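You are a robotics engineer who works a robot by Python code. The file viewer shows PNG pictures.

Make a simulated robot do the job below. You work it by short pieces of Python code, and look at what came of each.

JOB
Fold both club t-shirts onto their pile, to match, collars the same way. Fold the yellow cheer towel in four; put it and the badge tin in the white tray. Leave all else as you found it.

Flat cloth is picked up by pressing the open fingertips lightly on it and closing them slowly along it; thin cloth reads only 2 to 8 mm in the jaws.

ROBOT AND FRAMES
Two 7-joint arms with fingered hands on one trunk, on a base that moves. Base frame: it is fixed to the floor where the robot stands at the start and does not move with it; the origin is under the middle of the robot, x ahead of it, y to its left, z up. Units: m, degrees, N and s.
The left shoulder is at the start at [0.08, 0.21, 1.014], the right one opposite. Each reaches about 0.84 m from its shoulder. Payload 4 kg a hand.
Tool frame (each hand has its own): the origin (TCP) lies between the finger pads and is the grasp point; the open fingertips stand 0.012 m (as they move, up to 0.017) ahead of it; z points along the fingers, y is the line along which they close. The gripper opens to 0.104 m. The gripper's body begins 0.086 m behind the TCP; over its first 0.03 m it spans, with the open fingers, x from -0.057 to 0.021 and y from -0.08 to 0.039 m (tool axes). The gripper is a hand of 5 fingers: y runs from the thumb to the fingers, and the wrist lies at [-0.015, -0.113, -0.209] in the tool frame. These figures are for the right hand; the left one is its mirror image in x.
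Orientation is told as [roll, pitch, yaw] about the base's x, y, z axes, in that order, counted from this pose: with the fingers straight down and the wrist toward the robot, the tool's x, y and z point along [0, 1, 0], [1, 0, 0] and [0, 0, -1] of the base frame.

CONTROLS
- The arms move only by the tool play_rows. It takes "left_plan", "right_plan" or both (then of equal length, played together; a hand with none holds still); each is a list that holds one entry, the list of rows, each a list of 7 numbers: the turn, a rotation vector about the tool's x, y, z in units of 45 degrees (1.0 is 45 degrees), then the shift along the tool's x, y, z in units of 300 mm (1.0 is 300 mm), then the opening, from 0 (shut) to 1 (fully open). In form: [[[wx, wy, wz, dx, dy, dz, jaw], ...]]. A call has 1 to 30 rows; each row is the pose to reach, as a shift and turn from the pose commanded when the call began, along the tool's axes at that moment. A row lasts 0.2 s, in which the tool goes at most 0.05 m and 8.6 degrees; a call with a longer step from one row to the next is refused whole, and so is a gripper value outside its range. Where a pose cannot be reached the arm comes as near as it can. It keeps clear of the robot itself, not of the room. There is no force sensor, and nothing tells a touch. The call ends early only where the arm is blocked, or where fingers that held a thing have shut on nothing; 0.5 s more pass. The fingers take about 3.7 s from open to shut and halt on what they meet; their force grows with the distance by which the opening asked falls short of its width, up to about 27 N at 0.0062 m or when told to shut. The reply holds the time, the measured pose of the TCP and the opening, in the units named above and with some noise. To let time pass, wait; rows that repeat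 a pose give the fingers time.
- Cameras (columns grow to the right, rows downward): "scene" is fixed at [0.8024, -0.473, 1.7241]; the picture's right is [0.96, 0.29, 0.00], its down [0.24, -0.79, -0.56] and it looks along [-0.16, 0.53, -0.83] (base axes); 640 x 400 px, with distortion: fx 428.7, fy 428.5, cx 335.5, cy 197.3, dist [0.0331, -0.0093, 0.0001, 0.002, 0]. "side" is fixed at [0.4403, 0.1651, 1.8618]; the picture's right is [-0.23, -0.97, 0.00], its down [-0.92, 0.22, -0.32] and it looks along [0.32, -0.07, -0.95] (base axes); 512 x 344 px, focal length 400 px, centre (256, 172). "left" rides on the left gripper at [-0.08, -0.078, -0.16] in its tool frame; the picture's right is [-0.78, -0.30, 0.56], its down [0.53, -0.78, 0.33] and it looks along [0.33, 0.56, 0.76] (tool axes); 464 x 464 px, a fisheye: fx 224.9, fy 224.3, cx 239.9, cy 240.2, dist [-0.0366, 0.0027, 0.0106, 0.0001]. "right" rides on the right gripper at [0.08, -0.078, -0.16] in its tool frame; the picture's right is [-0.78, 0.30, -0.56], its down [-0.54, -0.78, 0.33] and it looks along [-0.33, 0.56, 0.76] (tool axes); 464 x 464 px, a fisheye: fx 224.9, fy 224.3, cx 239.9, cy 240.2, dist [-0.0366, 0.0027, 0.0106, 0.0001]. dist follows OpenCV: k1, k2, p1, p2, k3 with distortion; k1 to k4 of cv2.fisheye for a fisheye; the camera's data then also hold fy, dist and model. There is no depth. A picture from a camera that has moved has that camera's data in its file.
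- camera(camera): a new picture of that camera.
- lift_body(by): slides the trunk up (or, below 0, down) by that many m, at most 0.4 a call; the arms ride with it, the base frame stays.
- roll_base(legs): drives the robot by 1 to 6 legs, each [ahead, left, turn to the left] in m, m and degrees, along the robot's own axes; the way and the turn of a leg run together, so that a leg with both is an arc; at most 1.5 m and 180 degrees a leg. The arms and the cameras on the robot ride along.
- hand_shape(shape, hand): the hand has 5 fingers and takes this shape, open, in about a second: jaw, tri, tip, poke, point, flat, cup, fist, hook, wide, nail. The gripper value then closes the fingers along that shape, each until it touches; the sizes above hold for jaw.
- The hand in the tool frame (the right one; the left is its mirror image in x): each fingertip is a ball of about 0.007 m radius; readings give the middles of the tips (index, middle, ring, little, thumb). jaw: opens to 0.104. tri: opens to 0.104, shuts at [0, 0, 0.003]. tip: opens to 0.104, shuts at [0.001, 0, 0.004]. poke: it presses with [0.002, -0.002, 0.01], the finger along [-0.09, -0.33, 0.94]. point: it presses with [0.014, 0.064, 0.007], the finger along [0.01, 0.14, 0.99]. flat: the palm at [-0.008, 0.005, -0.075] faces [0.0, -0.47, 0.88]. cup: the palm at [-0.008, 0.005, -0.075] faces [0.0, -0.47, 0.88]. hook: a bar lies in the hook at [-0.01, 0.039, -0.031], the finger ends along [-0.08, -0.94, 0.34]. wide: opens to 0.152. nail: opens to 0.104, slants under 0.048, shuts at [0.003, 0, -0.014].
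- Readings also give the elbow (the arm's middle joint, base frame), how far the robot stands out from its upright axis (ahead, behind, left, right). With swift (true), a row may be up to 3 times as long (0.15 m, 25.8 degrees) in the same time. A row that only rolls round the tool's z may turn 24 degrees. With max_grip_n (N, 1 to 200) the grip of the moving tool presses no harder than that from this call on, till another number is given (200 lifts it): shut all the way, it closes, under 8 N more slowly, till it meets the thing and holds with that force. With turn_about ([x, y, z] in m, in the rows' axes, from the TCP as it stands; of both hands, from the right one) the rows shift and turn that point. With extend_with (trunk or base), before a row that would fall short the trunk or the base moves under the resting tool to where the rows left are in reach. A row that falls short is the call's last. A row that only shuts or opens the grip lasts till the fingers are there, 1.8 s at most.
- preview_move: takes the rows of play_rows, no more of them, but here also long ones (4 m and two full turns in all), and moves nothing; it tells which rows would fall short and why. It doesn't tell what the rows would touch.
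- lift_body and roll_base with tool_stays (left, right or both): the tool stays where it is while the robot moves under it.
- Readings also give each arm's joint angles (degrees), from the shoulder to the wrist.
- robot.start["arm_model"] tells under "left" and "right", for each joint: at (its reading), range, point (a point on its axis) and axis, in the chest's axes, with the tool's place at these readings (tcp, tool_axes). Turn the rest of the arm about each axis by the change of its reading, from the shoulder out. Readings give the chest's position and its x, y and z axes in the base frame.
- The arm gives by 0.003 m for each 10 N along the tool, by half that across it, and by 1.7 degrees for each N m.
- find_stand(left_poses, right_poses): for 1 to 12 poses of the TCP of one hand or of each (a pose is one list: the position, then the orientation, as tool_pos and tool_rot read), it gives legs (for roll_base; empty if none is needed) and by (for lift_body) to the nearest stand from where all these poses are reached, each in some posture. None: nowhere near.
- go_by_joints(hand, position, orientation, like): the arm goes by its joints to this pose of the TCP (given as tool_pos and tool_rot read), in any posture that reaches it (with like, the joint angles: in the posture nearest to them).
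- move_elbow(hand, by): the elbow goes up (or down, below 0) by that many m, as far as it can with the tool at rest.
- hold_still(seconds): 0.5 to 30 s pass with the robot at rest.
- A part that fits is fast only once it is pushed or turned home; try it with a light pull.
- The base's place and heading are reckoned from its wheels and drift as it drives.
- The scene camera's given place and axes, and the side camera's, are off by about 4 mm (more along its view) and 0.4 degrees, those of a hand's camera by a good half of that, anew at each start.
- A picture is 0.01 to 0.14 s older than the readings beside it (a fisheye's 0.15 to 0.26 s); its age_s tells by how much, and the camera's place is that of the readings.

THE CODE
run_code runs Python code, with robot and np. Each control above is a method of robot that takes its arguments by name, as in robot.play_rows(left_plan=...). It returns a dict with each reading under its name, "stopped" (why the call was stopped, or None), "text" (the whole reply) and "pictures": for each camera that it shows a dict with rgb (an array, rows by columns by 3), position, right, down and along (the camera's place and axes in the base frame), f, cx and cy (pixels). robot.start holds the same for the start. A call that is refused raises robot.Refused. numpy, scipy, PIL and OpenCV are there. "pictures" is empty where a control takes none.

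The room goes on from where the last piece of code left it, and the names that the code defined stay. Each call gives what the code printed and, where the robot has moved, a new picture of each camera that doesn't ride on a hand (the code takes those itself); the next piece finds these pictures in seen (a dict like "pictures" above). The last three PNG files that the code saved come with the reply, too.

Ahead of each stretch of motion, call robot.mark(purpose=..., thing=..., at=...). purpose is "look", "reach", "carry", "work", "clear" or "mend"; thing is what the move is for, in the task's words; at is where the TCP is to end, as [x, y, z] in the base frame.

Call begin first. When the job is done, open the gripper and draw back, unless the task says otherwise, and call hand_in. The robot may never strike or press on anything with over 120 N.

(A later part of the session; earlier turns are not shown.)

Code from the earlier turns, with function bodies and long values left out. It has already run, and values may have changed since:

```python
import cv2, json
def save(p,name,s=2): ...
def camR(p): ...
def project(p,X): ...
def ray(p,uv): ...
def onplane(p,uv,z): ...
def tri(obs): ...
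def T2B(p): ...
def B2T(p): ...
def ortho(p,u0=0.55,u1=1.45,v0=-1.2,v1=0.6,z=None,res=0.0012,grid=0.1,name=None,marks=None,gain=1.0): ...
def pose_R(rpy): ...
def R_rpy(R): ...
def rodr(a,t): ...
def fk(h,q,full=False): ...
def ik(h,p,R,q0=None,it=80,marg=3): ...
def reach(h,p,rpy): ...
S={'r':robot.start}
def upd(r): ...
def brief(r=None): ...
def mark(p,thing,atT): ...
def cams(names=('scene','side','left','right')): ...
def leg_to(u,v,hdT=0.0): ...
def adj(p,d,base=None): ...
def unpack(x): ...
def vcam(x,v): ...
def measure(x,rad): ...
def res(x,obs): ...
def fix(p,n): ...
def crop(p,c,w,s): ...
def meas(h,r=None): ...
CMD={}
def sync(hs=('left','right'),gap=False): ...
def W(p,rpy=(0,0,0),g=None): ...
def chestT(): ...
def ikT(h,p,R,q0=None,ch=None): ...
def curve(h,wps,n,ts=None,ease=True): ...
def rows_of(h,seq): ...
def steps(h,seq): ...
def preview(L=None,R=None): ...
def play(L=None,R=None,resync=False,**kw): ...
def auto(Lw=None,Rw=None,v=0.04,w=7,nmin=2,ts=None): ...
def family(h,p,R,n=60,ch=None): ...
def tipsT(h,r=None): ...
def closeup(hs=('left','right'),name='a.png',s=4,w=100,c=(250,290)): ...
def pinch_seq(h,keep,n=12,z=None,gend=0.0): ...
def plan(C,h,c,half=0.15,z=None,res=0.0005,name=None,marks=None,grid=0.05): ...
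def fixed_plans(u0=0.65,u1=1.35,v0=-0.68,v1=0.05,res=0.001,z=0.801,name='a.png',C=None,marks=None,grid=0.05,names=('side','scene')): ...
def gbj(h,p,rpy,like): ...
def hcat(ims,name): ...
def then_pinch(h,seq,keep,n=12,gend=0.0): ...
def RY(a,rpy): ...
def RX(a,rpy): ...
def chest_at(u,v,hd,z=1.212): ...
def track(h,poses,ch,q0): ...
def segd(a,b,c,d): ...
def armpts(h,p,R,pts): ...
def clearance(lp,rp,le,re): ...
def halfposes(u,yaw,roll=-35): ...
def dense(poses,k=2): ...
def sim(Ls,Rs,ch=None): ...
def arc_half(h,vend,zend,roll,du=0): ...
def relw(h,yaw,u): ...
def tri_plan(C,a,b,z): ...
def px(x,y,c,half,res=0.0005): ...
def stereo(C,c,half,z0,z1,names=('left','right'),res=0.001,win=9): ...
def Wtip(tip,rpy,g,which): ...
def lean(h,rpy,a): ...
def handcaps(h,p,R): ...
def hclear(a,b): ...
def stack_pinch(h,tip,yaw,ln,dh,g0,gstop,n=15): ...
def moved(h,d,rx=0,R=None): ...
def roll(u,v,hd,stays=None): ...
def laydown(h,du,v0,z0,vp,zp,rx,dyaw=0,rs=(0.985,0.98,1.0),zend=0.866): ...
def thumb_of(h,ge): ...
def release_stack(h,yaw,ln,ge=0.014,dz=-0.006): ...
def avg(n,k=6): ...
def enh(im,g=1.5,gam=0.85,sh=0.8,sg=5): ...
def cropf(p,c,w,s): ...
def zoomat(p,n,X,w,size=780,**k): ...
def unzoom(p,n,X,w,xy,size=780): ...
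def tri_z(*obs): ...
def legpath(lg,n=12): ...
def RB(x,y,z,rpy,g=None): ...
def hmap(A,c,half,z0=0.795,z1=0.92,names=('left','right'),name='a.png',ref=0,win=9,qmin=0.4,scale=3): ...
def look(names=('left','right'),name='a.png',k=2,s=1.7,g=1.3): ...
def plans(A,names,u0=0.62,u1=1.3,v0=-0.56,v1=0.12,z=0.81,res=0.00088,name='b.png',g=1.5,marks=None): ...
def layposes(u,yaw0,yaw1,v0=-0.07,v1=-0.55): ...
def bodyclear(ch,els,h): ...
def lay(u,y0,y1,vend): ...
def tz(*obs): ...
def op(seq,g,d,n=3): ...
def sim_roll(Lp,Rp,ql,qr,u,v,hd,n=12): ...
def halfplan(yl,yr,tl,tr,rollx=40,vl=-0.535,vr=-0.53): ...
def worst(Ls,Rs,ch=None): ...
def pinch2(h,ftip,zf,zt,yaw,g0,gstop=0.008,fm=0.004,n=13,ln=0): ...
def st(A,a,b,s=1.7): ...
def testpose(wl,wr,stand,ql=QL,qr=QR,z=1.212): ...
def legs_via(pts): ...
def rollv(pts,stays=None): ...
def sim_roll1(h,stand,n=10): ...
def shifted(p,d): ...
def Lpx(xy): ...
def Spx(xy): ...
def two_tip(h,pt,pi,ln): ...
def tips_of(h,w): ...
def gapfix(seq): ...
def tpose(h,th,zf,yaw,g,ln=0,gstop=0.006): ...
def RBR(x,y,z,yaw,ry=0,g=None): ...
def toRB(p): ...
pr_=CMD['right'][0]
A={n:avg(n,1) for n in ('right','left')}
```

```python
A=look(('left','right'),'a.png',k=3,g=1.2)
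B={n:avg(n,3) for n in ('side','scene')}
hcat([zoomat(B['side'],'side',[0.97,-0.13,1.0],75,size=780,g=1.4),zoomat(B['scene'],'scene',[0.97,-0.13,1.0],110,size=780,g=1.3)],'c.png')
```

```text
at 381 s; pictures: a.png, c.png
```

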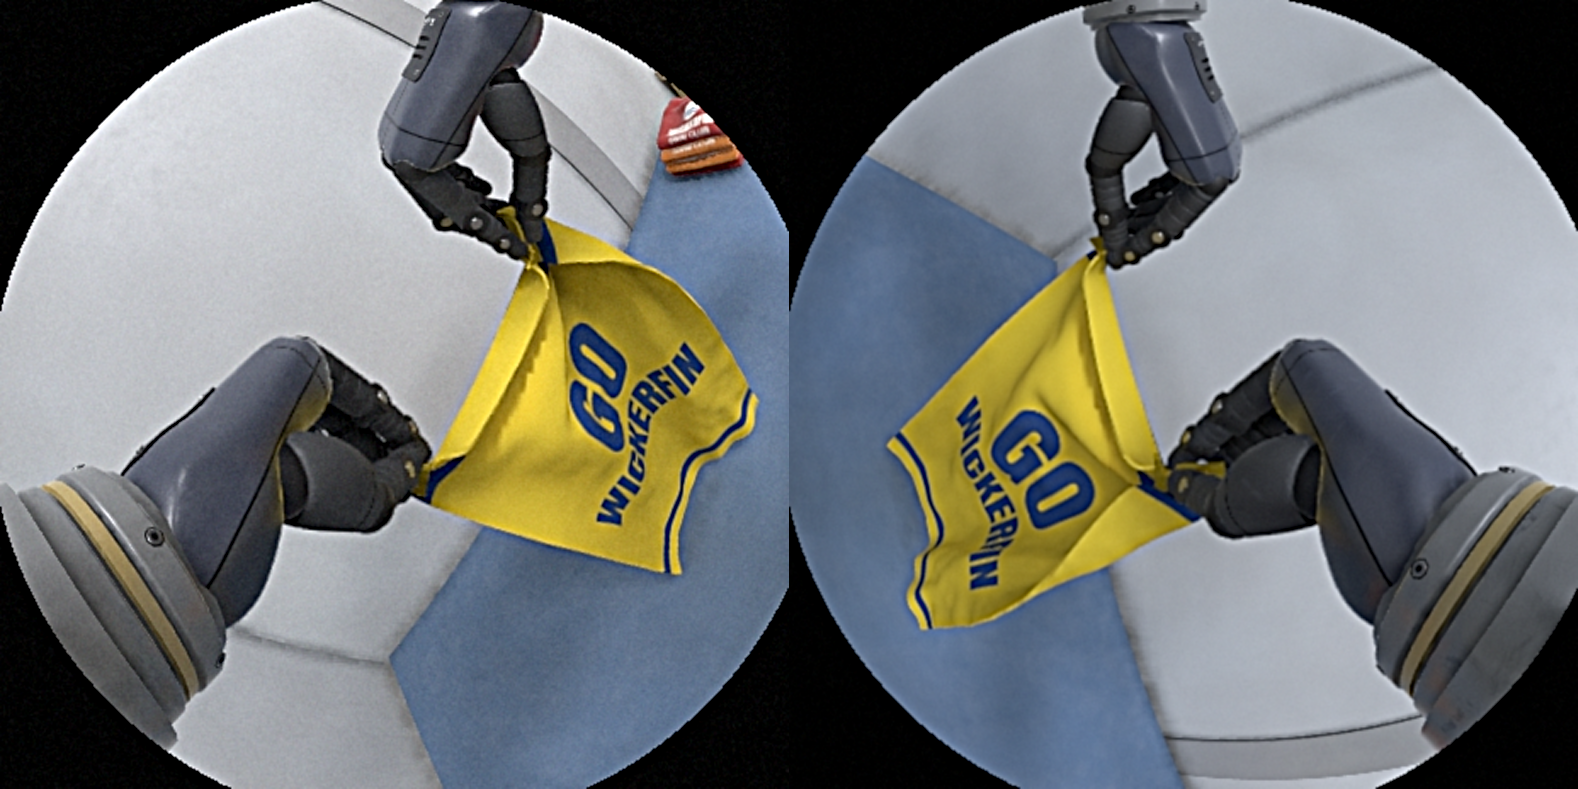

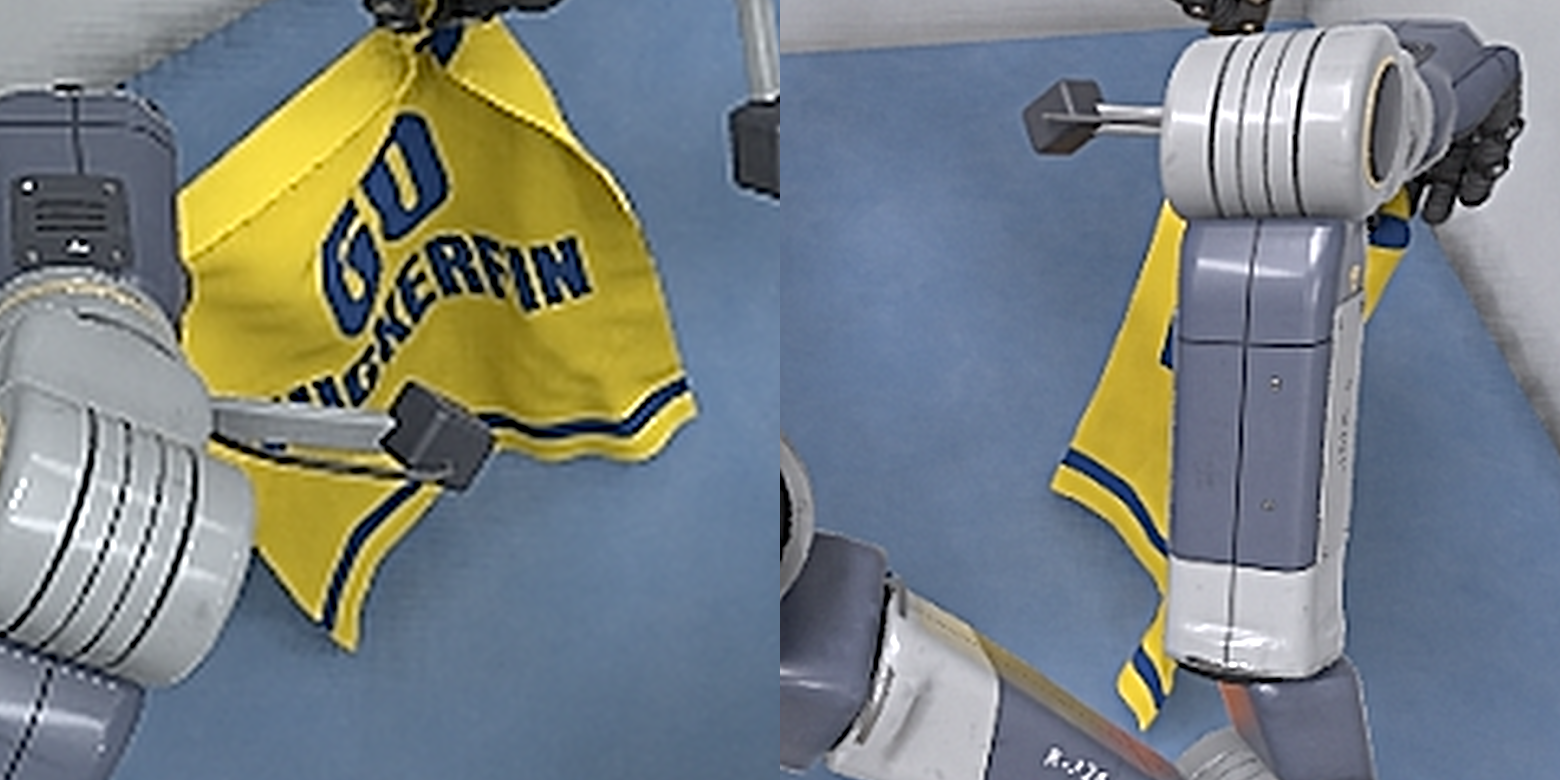

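```python
for nm,a,b in [('C4',(681,574),(887,444)),('C3',(757,399),(921,630)),('mid',(703,466),(936,536))]:
    X,e=st(A,a,b);print(nm,X,e,toRB(X).round(3))
print(toRB(CMD['left'][0]),toRB(CMD['right'][0]))
pr_=CMD['right'][0];pl_=CMD['left'][0]
hcat([zoomat(A['left'],'left',pr_+[0,0,-0.02],55,size=780,g=1.4),zoomat(A['right'],'right',pl_+[0,0,-0.015],40,size=780,g=1.5)],'a.png')
```

```text
C4 [ 0.949 -0.033  0.81 ] [0.4 0.4] [0.487 0.074 0.81 ]
C3 [ 0.966 -0.267  0.83 ] [0.8 0.8] [ 0.454 -0.158  0.83 ]
mid [ 0.995 -0.156  0.852] [2.6 2.7] [ 0.506 -0.056  0.852]
[0.49  0.077 1.21 ] [ 0.49  -0.077  1.21 ]
at 381 s; pictures: a.png
```

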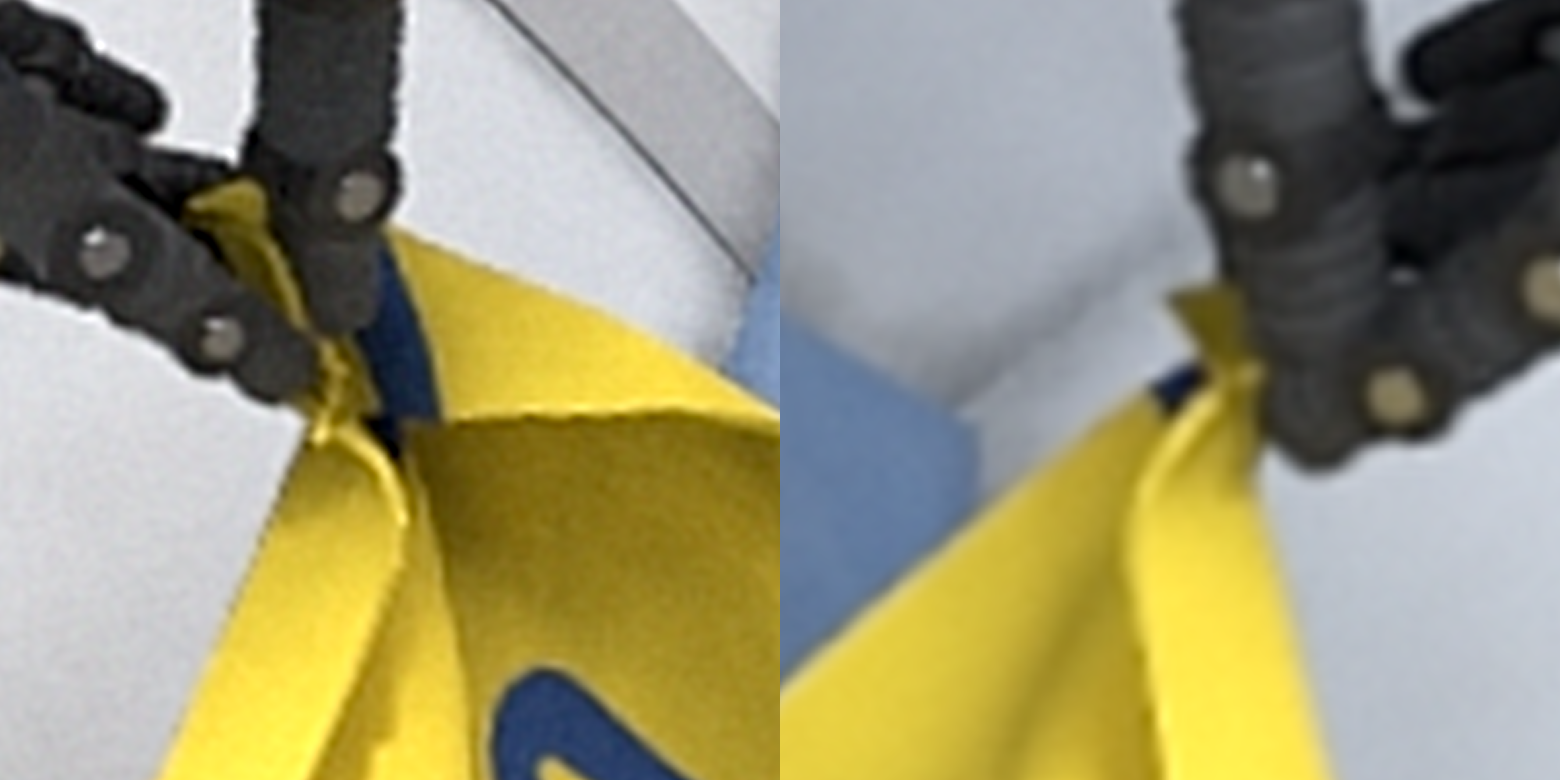

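```python
pts=[(0.455,1.212,-28),(0.485,1.185,-28),(0.565,1.118,-24),(0.64,1.05,-18),(0.688,1.0,-12)]
Lw=[RBR(x,0.080,z,-38,ry) for x,z,ry in pts];Rw=[RBR(x,-0.080,z,46,ry) for x,z,ry in pts]
Ls,Rs=auto(Lw,Rw,v=0.024,w=5,ts=[0.14,0.28,0.55,0.8,1])
print(len(Ls),min(hclear(a,b) for a,b in zip(Ls,Rs)),min(w[1] for w in worst(Ls,Rs)));sim(Ls,Rs);t=preview(Ls,Rs);print(t[:200])
if t.startswith('every'):
    mark('work','yellow cheer towel',Ls[-1][0])
    r=play(Ls,Rs);brief()
    A=look(('left','right'),'a.png',k=2,g=1.2)
    B={n:avg(n,3) for n in ('side','scene')}
    plans(B,('side','scene'),0.85,1.25,-0.32,0.12,z=0.803,res=0.0006,name='b.png',g=1.2)
```

```text
22 0.08770841461686246 0.091
left err 0.0003 margin 25 lowest elbow [0.74 0.21 1.14] end q [ 25.  77. -74.  64.  66. -52.  -3.] elb [0.74 0.21 1.14]
right err 0.0003 margin 14 lowest elbow [ 0.86 -0.47  1.06] end q [ 17.  65. -46.  60.  54. -65. -25.] elb [ 0.88 -0.43  1.07]
clear 0.091
every row is in reach
left fingertips at the last pose, as now bent (base frame): [[1.065, 0.446, 0.996], [1.048, 0.462, 1.002], [1.052, 0.48, 1.004], [1.053, 0.493, 1.018], [1.058, 0.45, 1.004]]
righ
left T [1.144  0.0148 0.9996] rpyT [  7.6  -9.4 -26.6] gap 0.0 q [25.4, 76.2, -73.0, 65.1, 64.7, -52.2, -3.1] elb [0.74 0.21 1.14]
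right T [ 1.1784 -0.1415  1.0004] rpyT [-8.6 -8.5 58.8] gap 0.0 q [16.9, 64.9, -45.6, 61.2, 53.3, -65.1, -24.4] elb [ 0.87 -0.43  1.07]
base T [ 0.489 -0.208] 12.2 chest z 1.2132 clock 386.4 stopped None
at 387 s; pictures: scene, side, a.png, b.png
```

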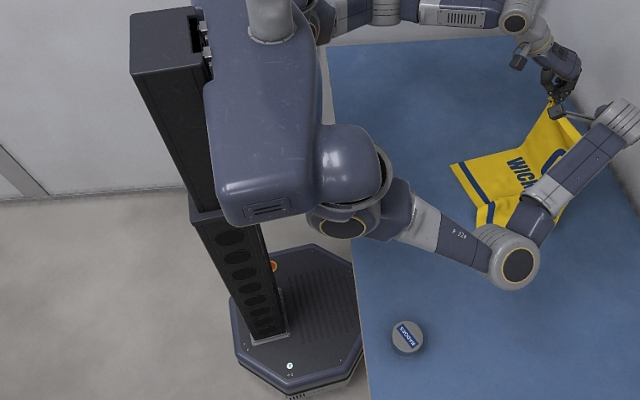

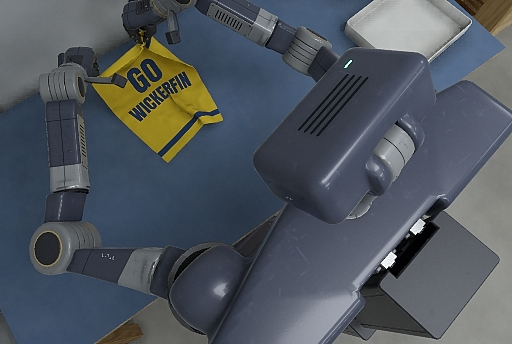

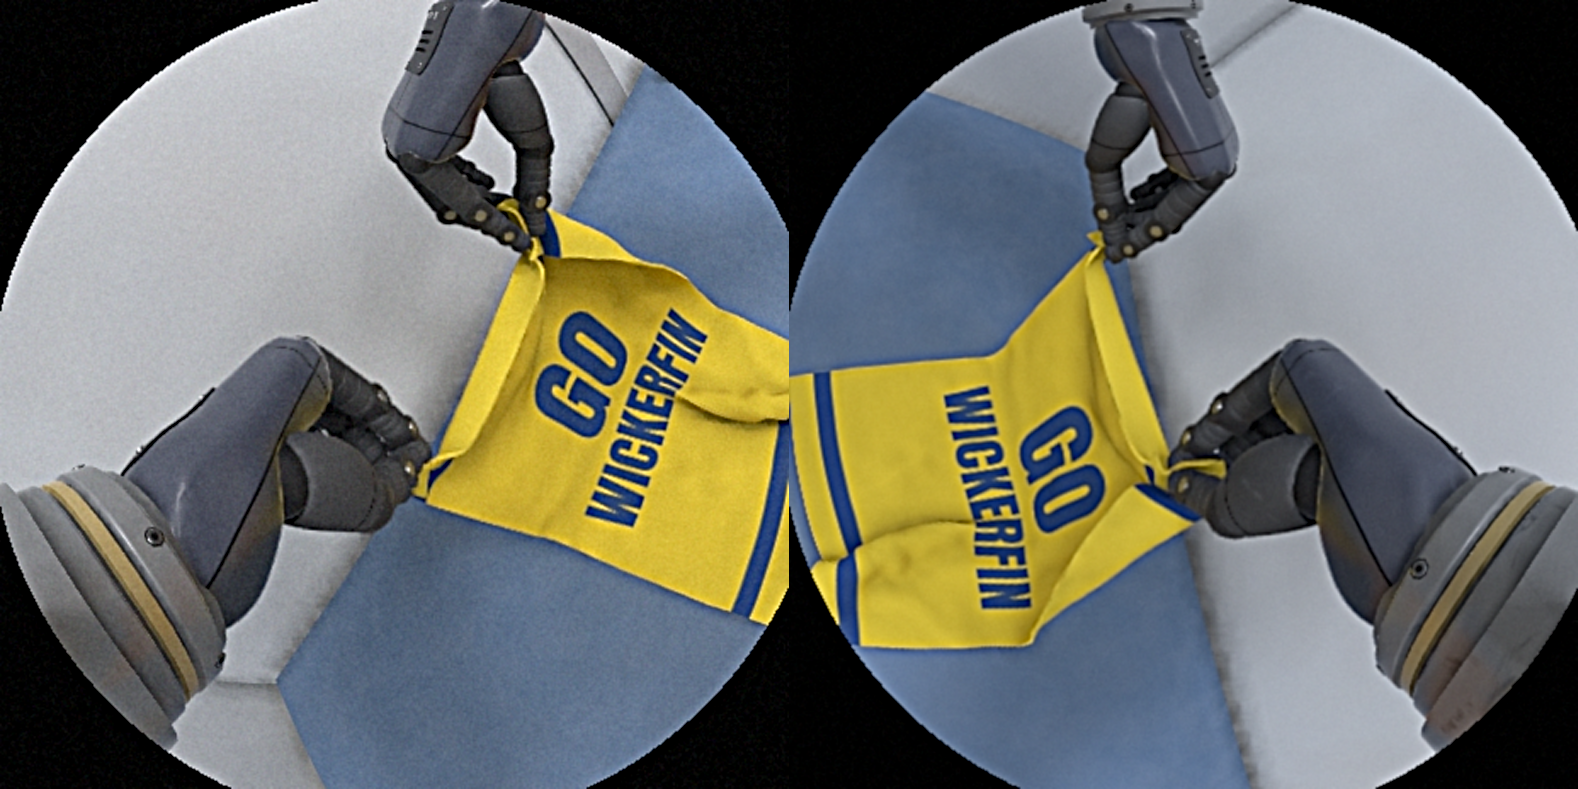

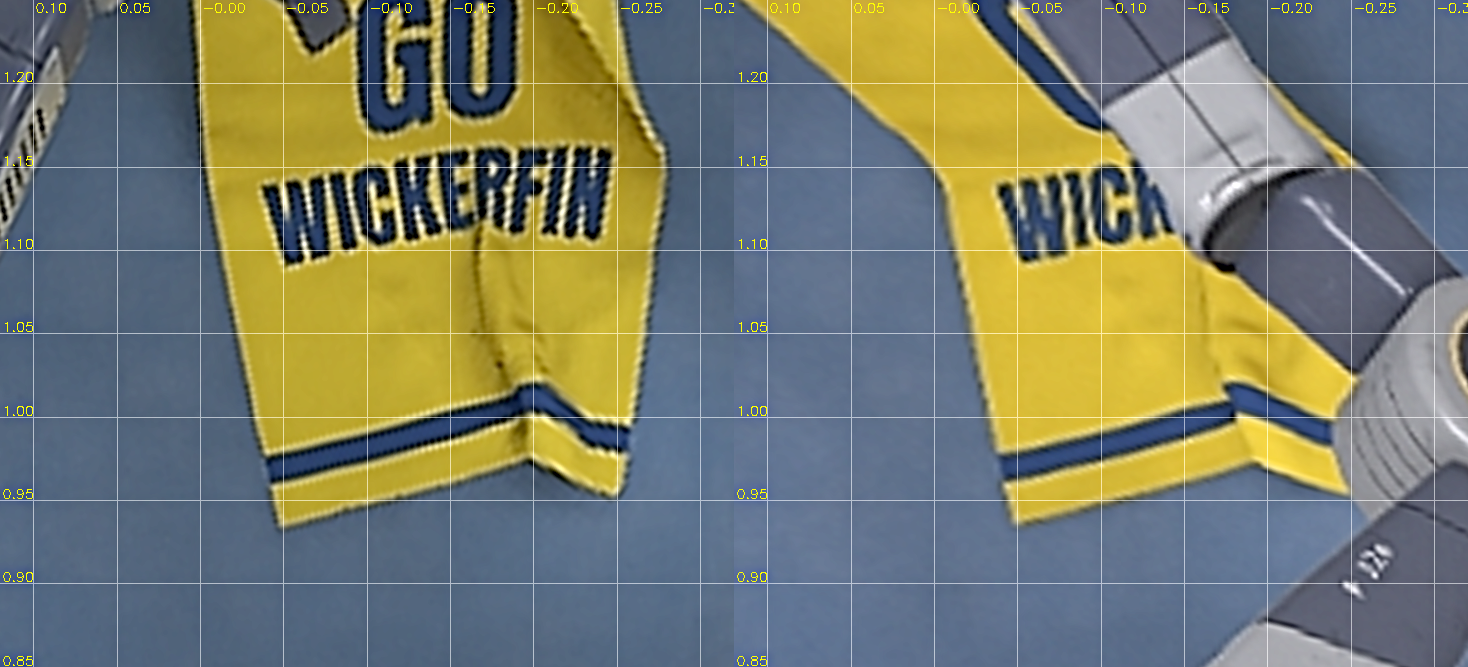

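```python
print(toRB([0.930,-0.029,0.8]),toRB([0.949,-0.232,0.8]),toRB([0.971,-0.178,0.8]))
pts=[(0.63,0.986,-11,0.078),(0.562,0.946,-8,0.075),(0.512,0.888,-4,0.072),(0.490,0.842,0,0.070)]
Lw=[RBR(x,y,z,-42,ry) for x,z,ry,y in pts];Rw=[RBR(x,y-0.162,z,52,ry) for x,z,ry,y in pts]
Ls,Rs=auto(Lw,Rw,v=0.024,w=5)
print(len(Ls),min(hclear(a,b) for a,b in zip(Ls,Rs)),min(w[1] for w in worst(Ls,Rs)));sim(Ls,Rs);t=preview(Ls,Rs);print(t[:30])
if t.startswith('every'):
    mark('work','yellow cheer towel',Ls[-1][0])
    r=play(Ls,Rs);brief()
    A=look(('left','right'),'a.png',k=3,g=1.2)
    plans(A,('left','right'),0.87,1.22,-0.32,0.06,z=0.805,res=0.0005,name='b.png',g=1.2)
```

```text
[0.46892839 0.08187265 0.8       ] [ 0.44477702 -0.1205791   0.8       ] [ 0.4776497  -0.07241908  0.8       ]
16 0.08854692265153291 0.095
left err 0.0003 margin 48 lowest elbow [0.64 0.23 1.04] end q [ 46.  54. -94.  95.  48. -54.  11.] elb [0.64 0.23 1.04]
right err 0.0002 margin 40 lowest elbow [ 0.73 -0.48  0.95] end q [ 40.  30. -60.  92.  44. -73. -28.] elb [ 0.73 -0.48  0.95]
clear 0.095
every row is in reach
left fin
left T [ 0.9525 -0.0365  0.8423] rpyT [  0.2  -0.1 -29.8] gap 0.0 q [46.2, 54.7, -94.1, 95.9, 47.3, -53.5, 11.4] elb [0.64 0.23 1.04]
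right T [ 0.9866 -0.1941  0.8426] rpyT [ 0.2 -0.1 64. ] gap 0.0 q [40.7, 30.7, -61.0, 92.7, 44.4, -73.4, -26.7] elb [ 0.73 -0.48  0.95]
base T [ 0.489 -0.208] 12.2 chest z 1.2122 clock 390.7 stopped None
at 391 s; pictures: scene, side, a.png, b.png
```

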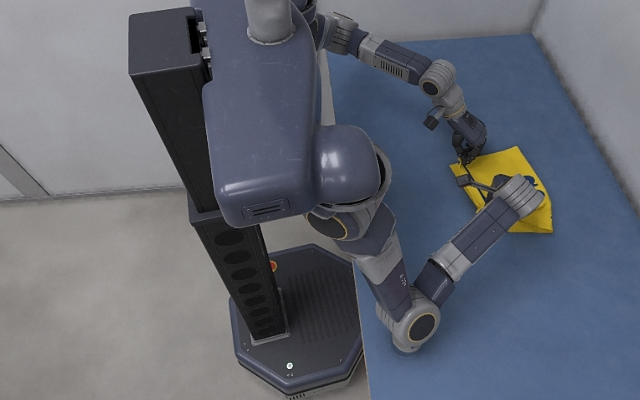

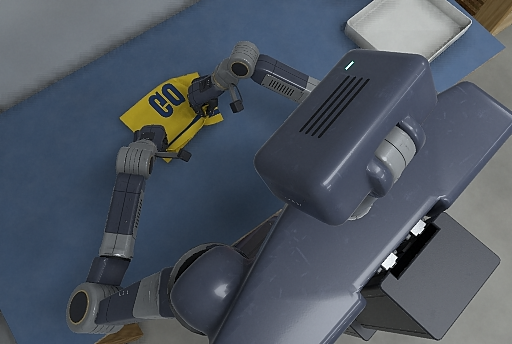

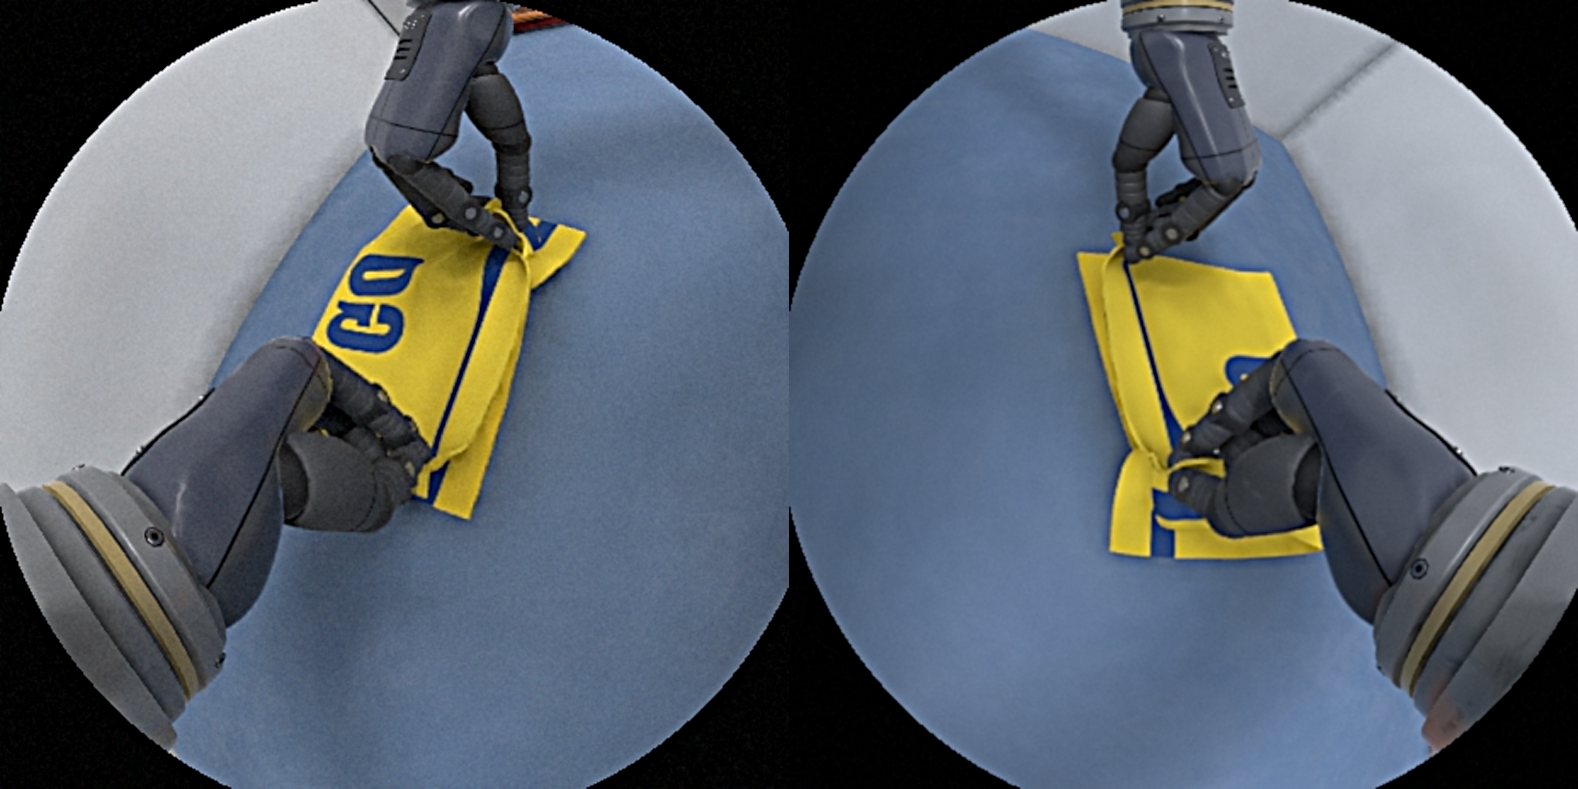

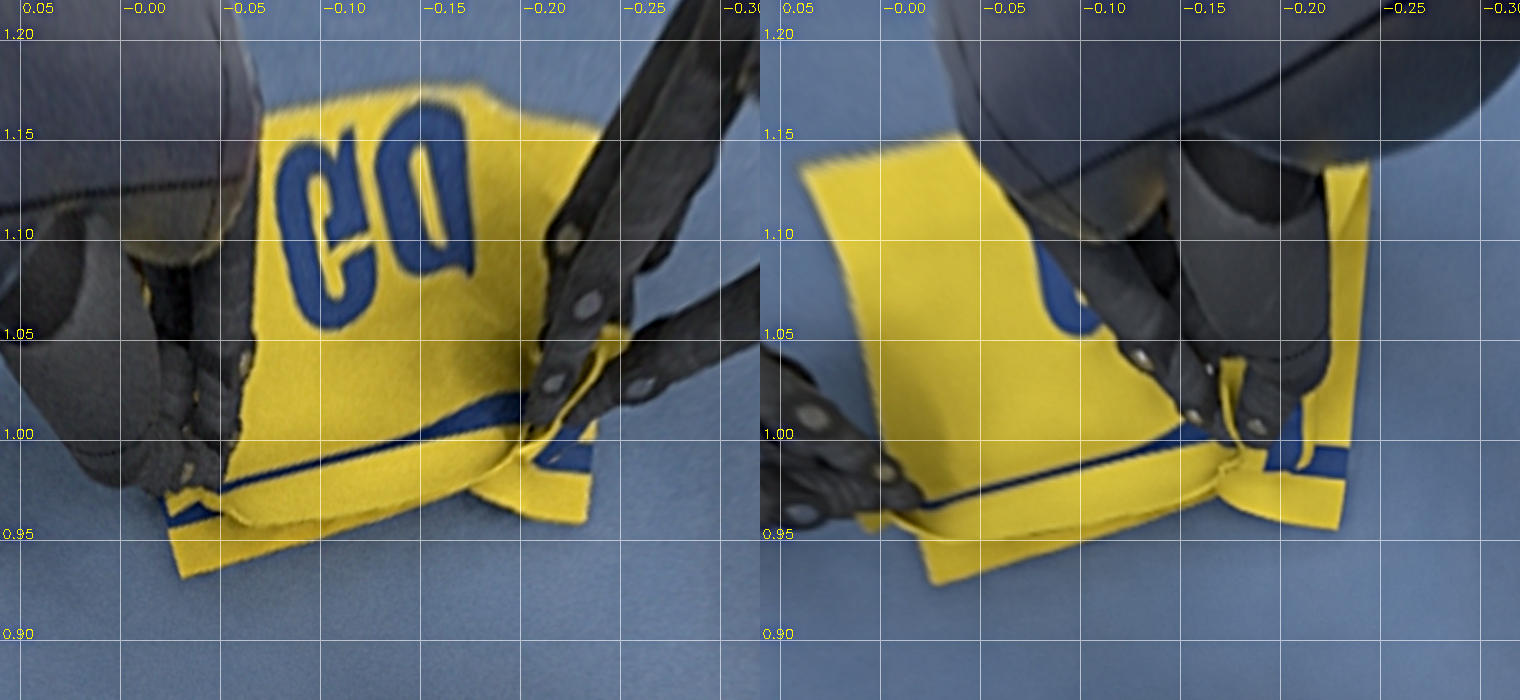

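```python
A={n:avg(n,6) for n in ('left','right','scene','side')}
pr_=CMD['right'][0];pl_=CMD['left'][0]
hcat([zoomat(A['right'],'right',pr_+[0.015,-0.01,-0.02],75,size=780,g=1.5),zoomat(A['left'],'left',pr_+[0.01,0,-0.015],45,size=780,g=1.4)],'a.png')
hcat([zoomat(A['left'],'left',pl_+[0,0,-0.015],55,size=780,g=1.4),zoomat(A['right'],'right',pl_+[0,0,-0.015],35,size=780,g=1.5)],'b.png')
hcat([zoomat(A['scene'],'scene',[1.05,-0.17,0.82],65,size=780,g=1.3),zoomat(A['side'],'side',[1.05,-0.14,0.82],60,size=780,g=1.3)],'c.png')
```

```text
at 391 s; pictures: a.png, b.png, c.png
```

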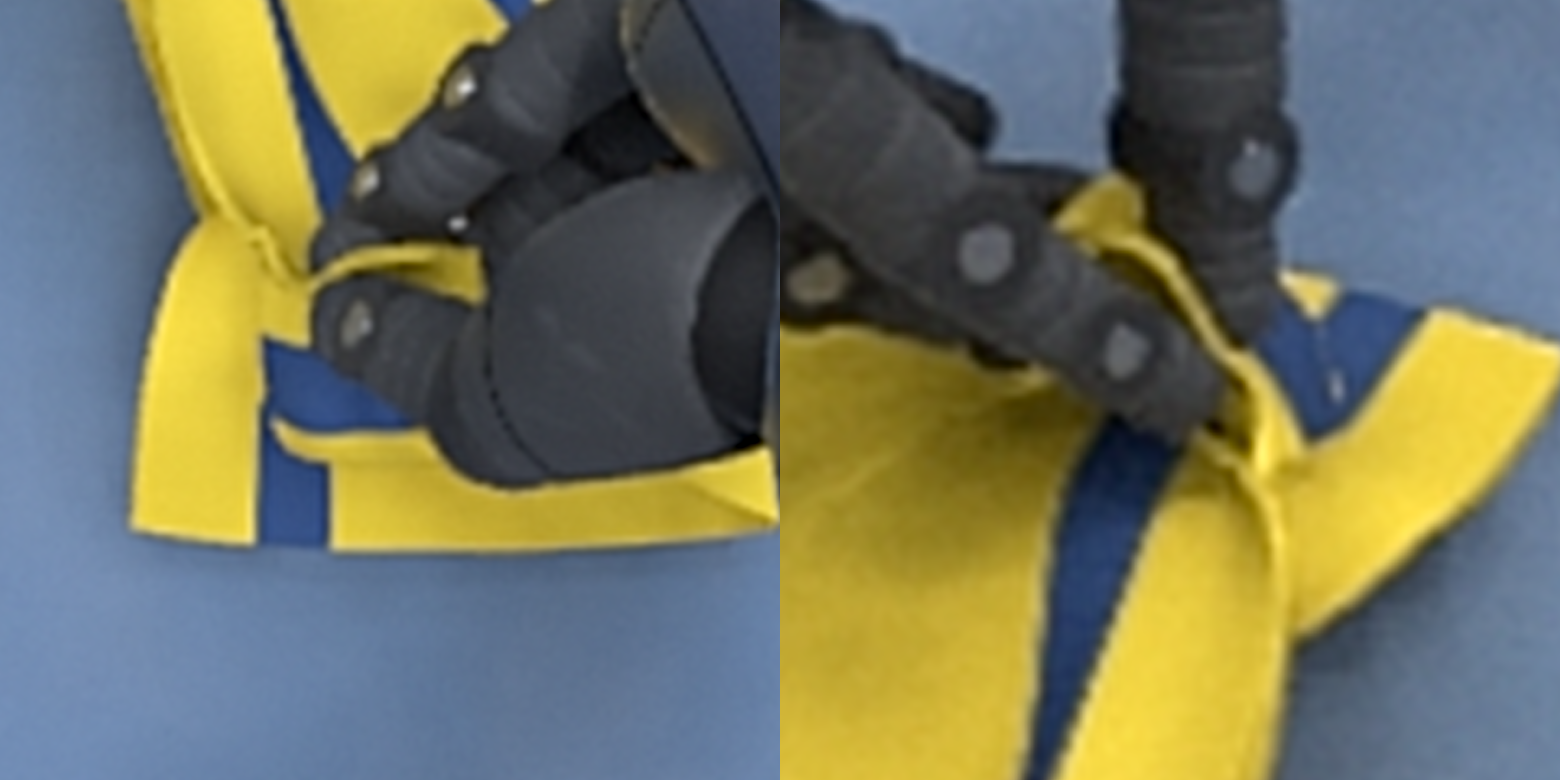

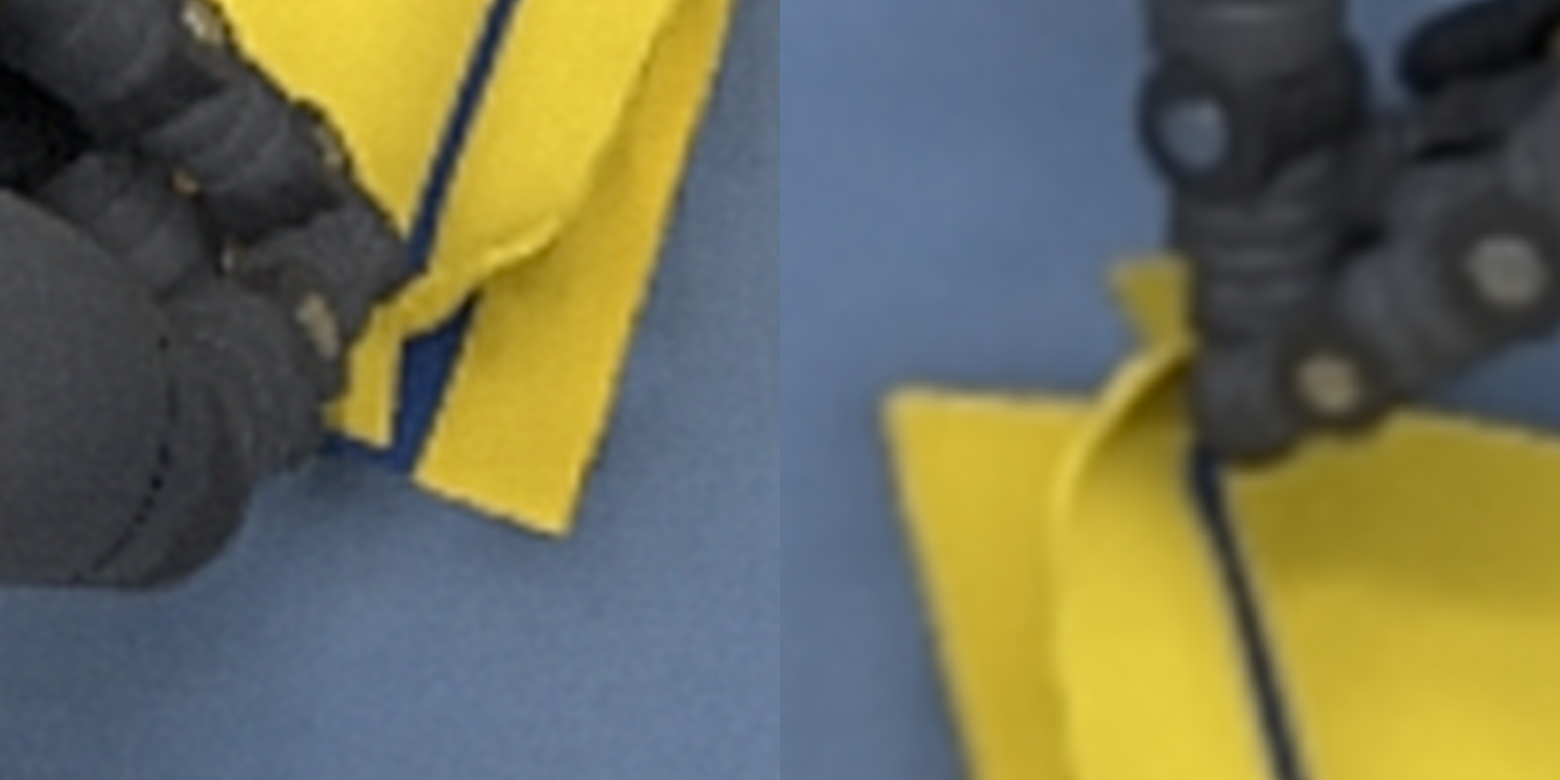

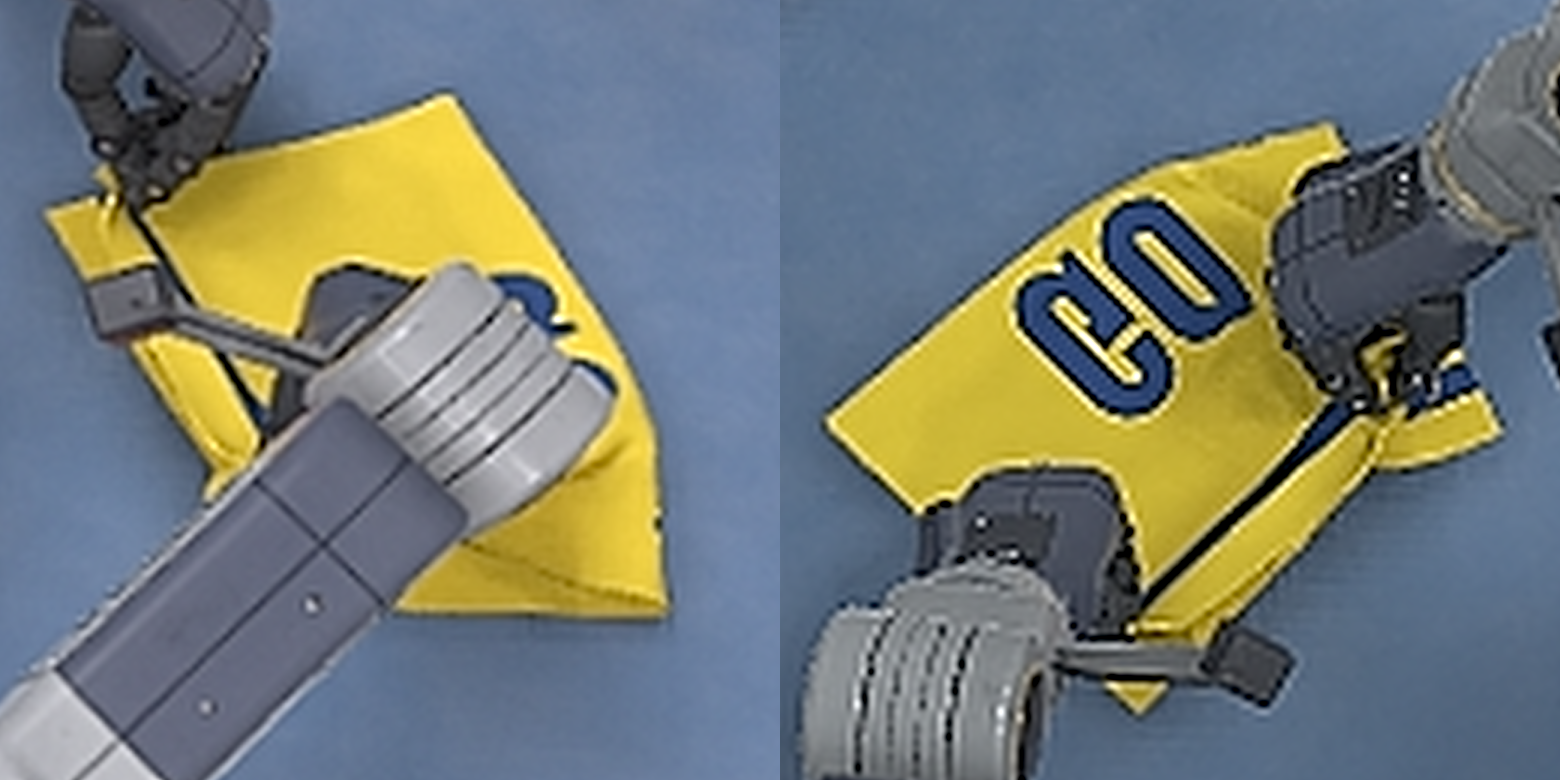

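```python
brief()
print(tipsT('left')); print(tipsT('right'))
```

```text
left T [ 0.9525 -0.0365  0.8423] rpyT [  0.2  -0.1 -29.8] gap 0.0 q [46.2, 54.7, -94.1, 95.9, 47.3, -53.5, 11.4] elb [0.64 0.23 1.04]
right T [ 0.9866 -0.1941  0.8426] rpyT [ 0.2 -0.1 64. ] gap 0.0 q [40.7, 30.7, -61.0, 92.7, 44.4, -73.4, -26.7] elb [ 0.73 -0.48  0.95]
base T [ 0.489 -0.208] 12.2 chest z 1.2122 clock 390.7 stopped None
[[ 9.60242632e-01 -4.71960539e-02  8.37401783e-01]
 [ 9.54507584e-01 -2.59733979e-02  8.43229140e-01]
 [ 9.66291961e-01 -1.22066329e-02  8.43297208e-01]
 [ 9.75721968e-01 -7.07843402e-04  8.54052802e-01]
 [ 9.57796765e-01 -4.23768919e-02  8.45904336e-01]]
[[ 0.98349179 -0.18489379  0.83753582]
 [ 0.9986605  -0.19761784  0.8395604 ]
 [ 1.01143245 -0.20773112  0.84229877]
 [ 1.0265294  -0.21176354  0.85355052]
 [ 0.98295653 -0.19676225  0.84100036]]
at 391 s; pictures: none, as the robot has not moved
```

```python
A=look(('left','right'),'a.png')
fixed_plans(0.8,1.3,-0.4,0.15,0.0007,0.805,'b.png')
from PIL import Image
im=np.hstack([np.array(Image.fromarray(robot.camera(camera='scene')['pictures']['scene']['rgb']).resize((1024,640))),np.array(Image.fromarray(robot.camera(camera='side')['pictures']['side']['rgb']).resize((953,640)))])
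Image.fromarray(im).save('c.png')
```

```text
at 391 s; pictures: a.png, b.png, c.png
```

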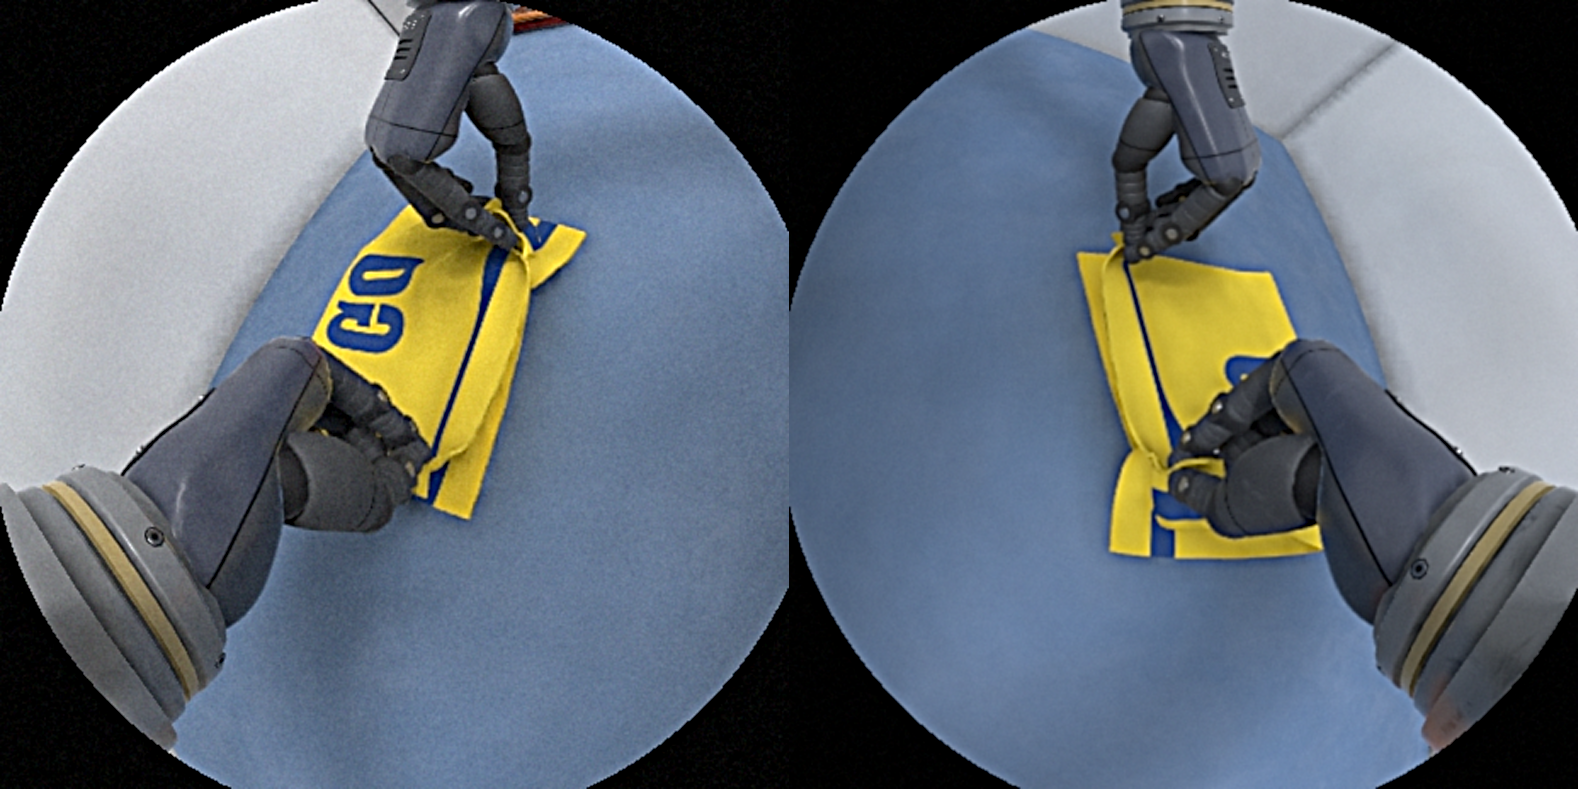

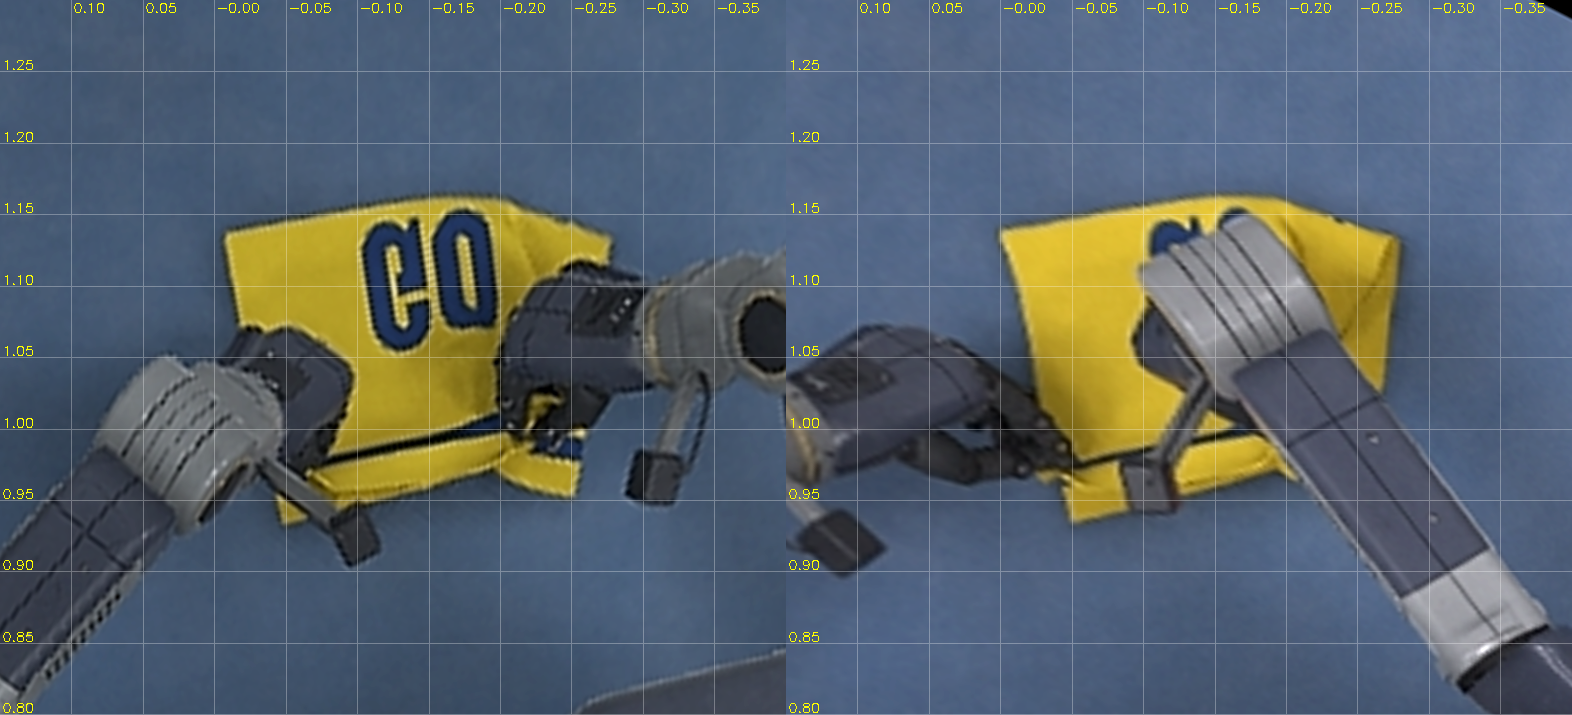

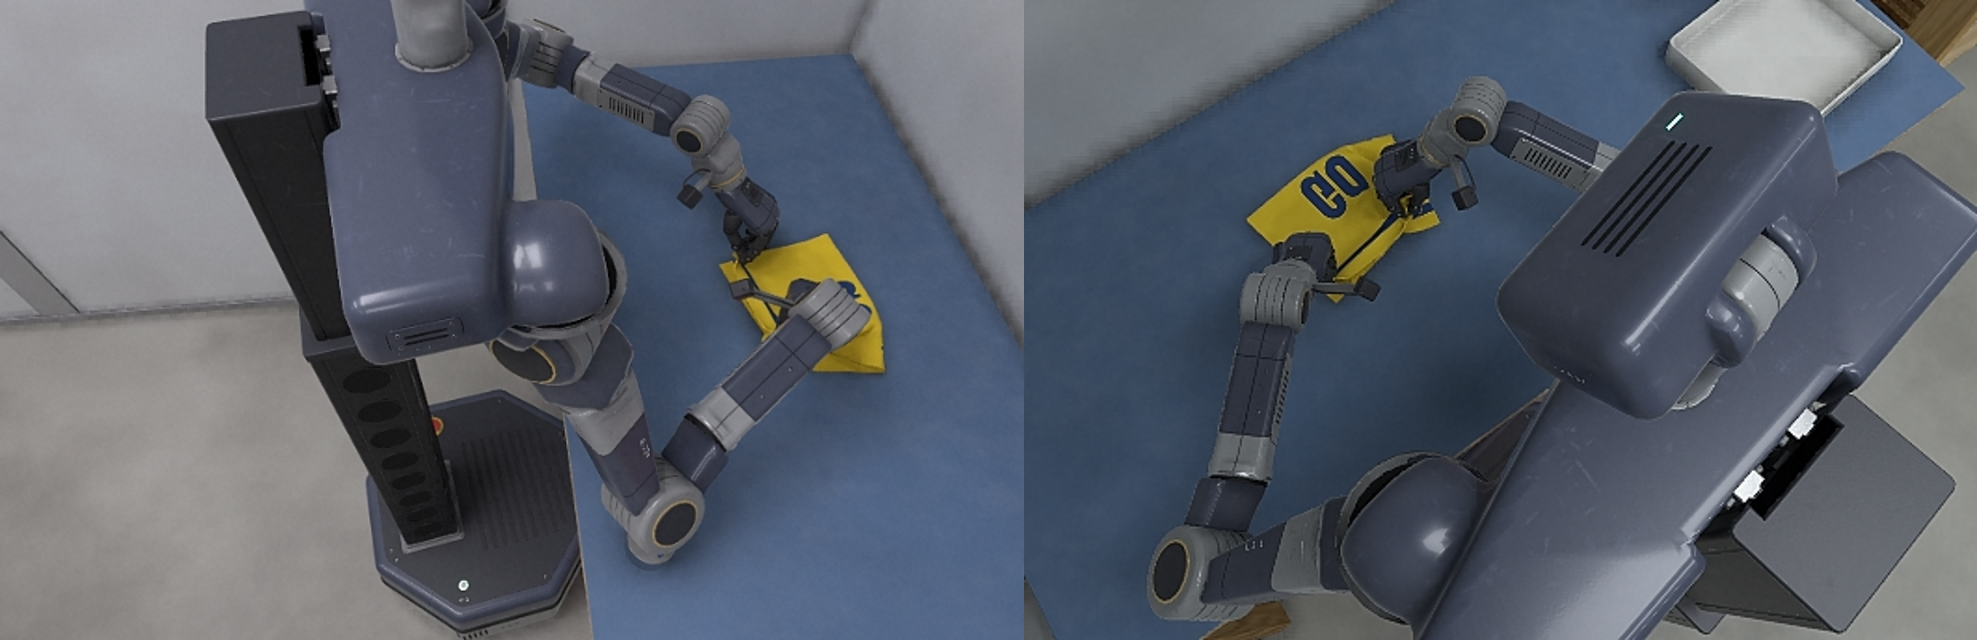

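```python
A=look(('left','right'),'a.png',k=5)
print(type(A), A.keys() if isinstance(A,dict) else len(A))
import cv2
def crop(n,x0,y0,x1,y1,s,g=1.3):
    im=A[n]['rgb'] if isinstance(A[n],dict) else A[n]
    c=np.clip(255*(im[y0:y1,x0:x1]/255.)**(1/g),0,255).astype(np.uint8)
    return cv2.resize(c,None,fx=s,fy=s,interpolation=cv2.INTER_CUBIC)
Image.fromarray(np.hstack([crop('left',220,90,370,220,6),crop('right',170,220,340,350,6)])).save('b.png')
Image.fromarray(np.hstack([crop('left',200,220,330,330,7),crop('right',150,100,280,210,7)])).save('c.png')
```

```text
<class 'dict'> dict_keys(['left', 'right'])
at 391 s; pictures: a.png, b.png, c.png
```

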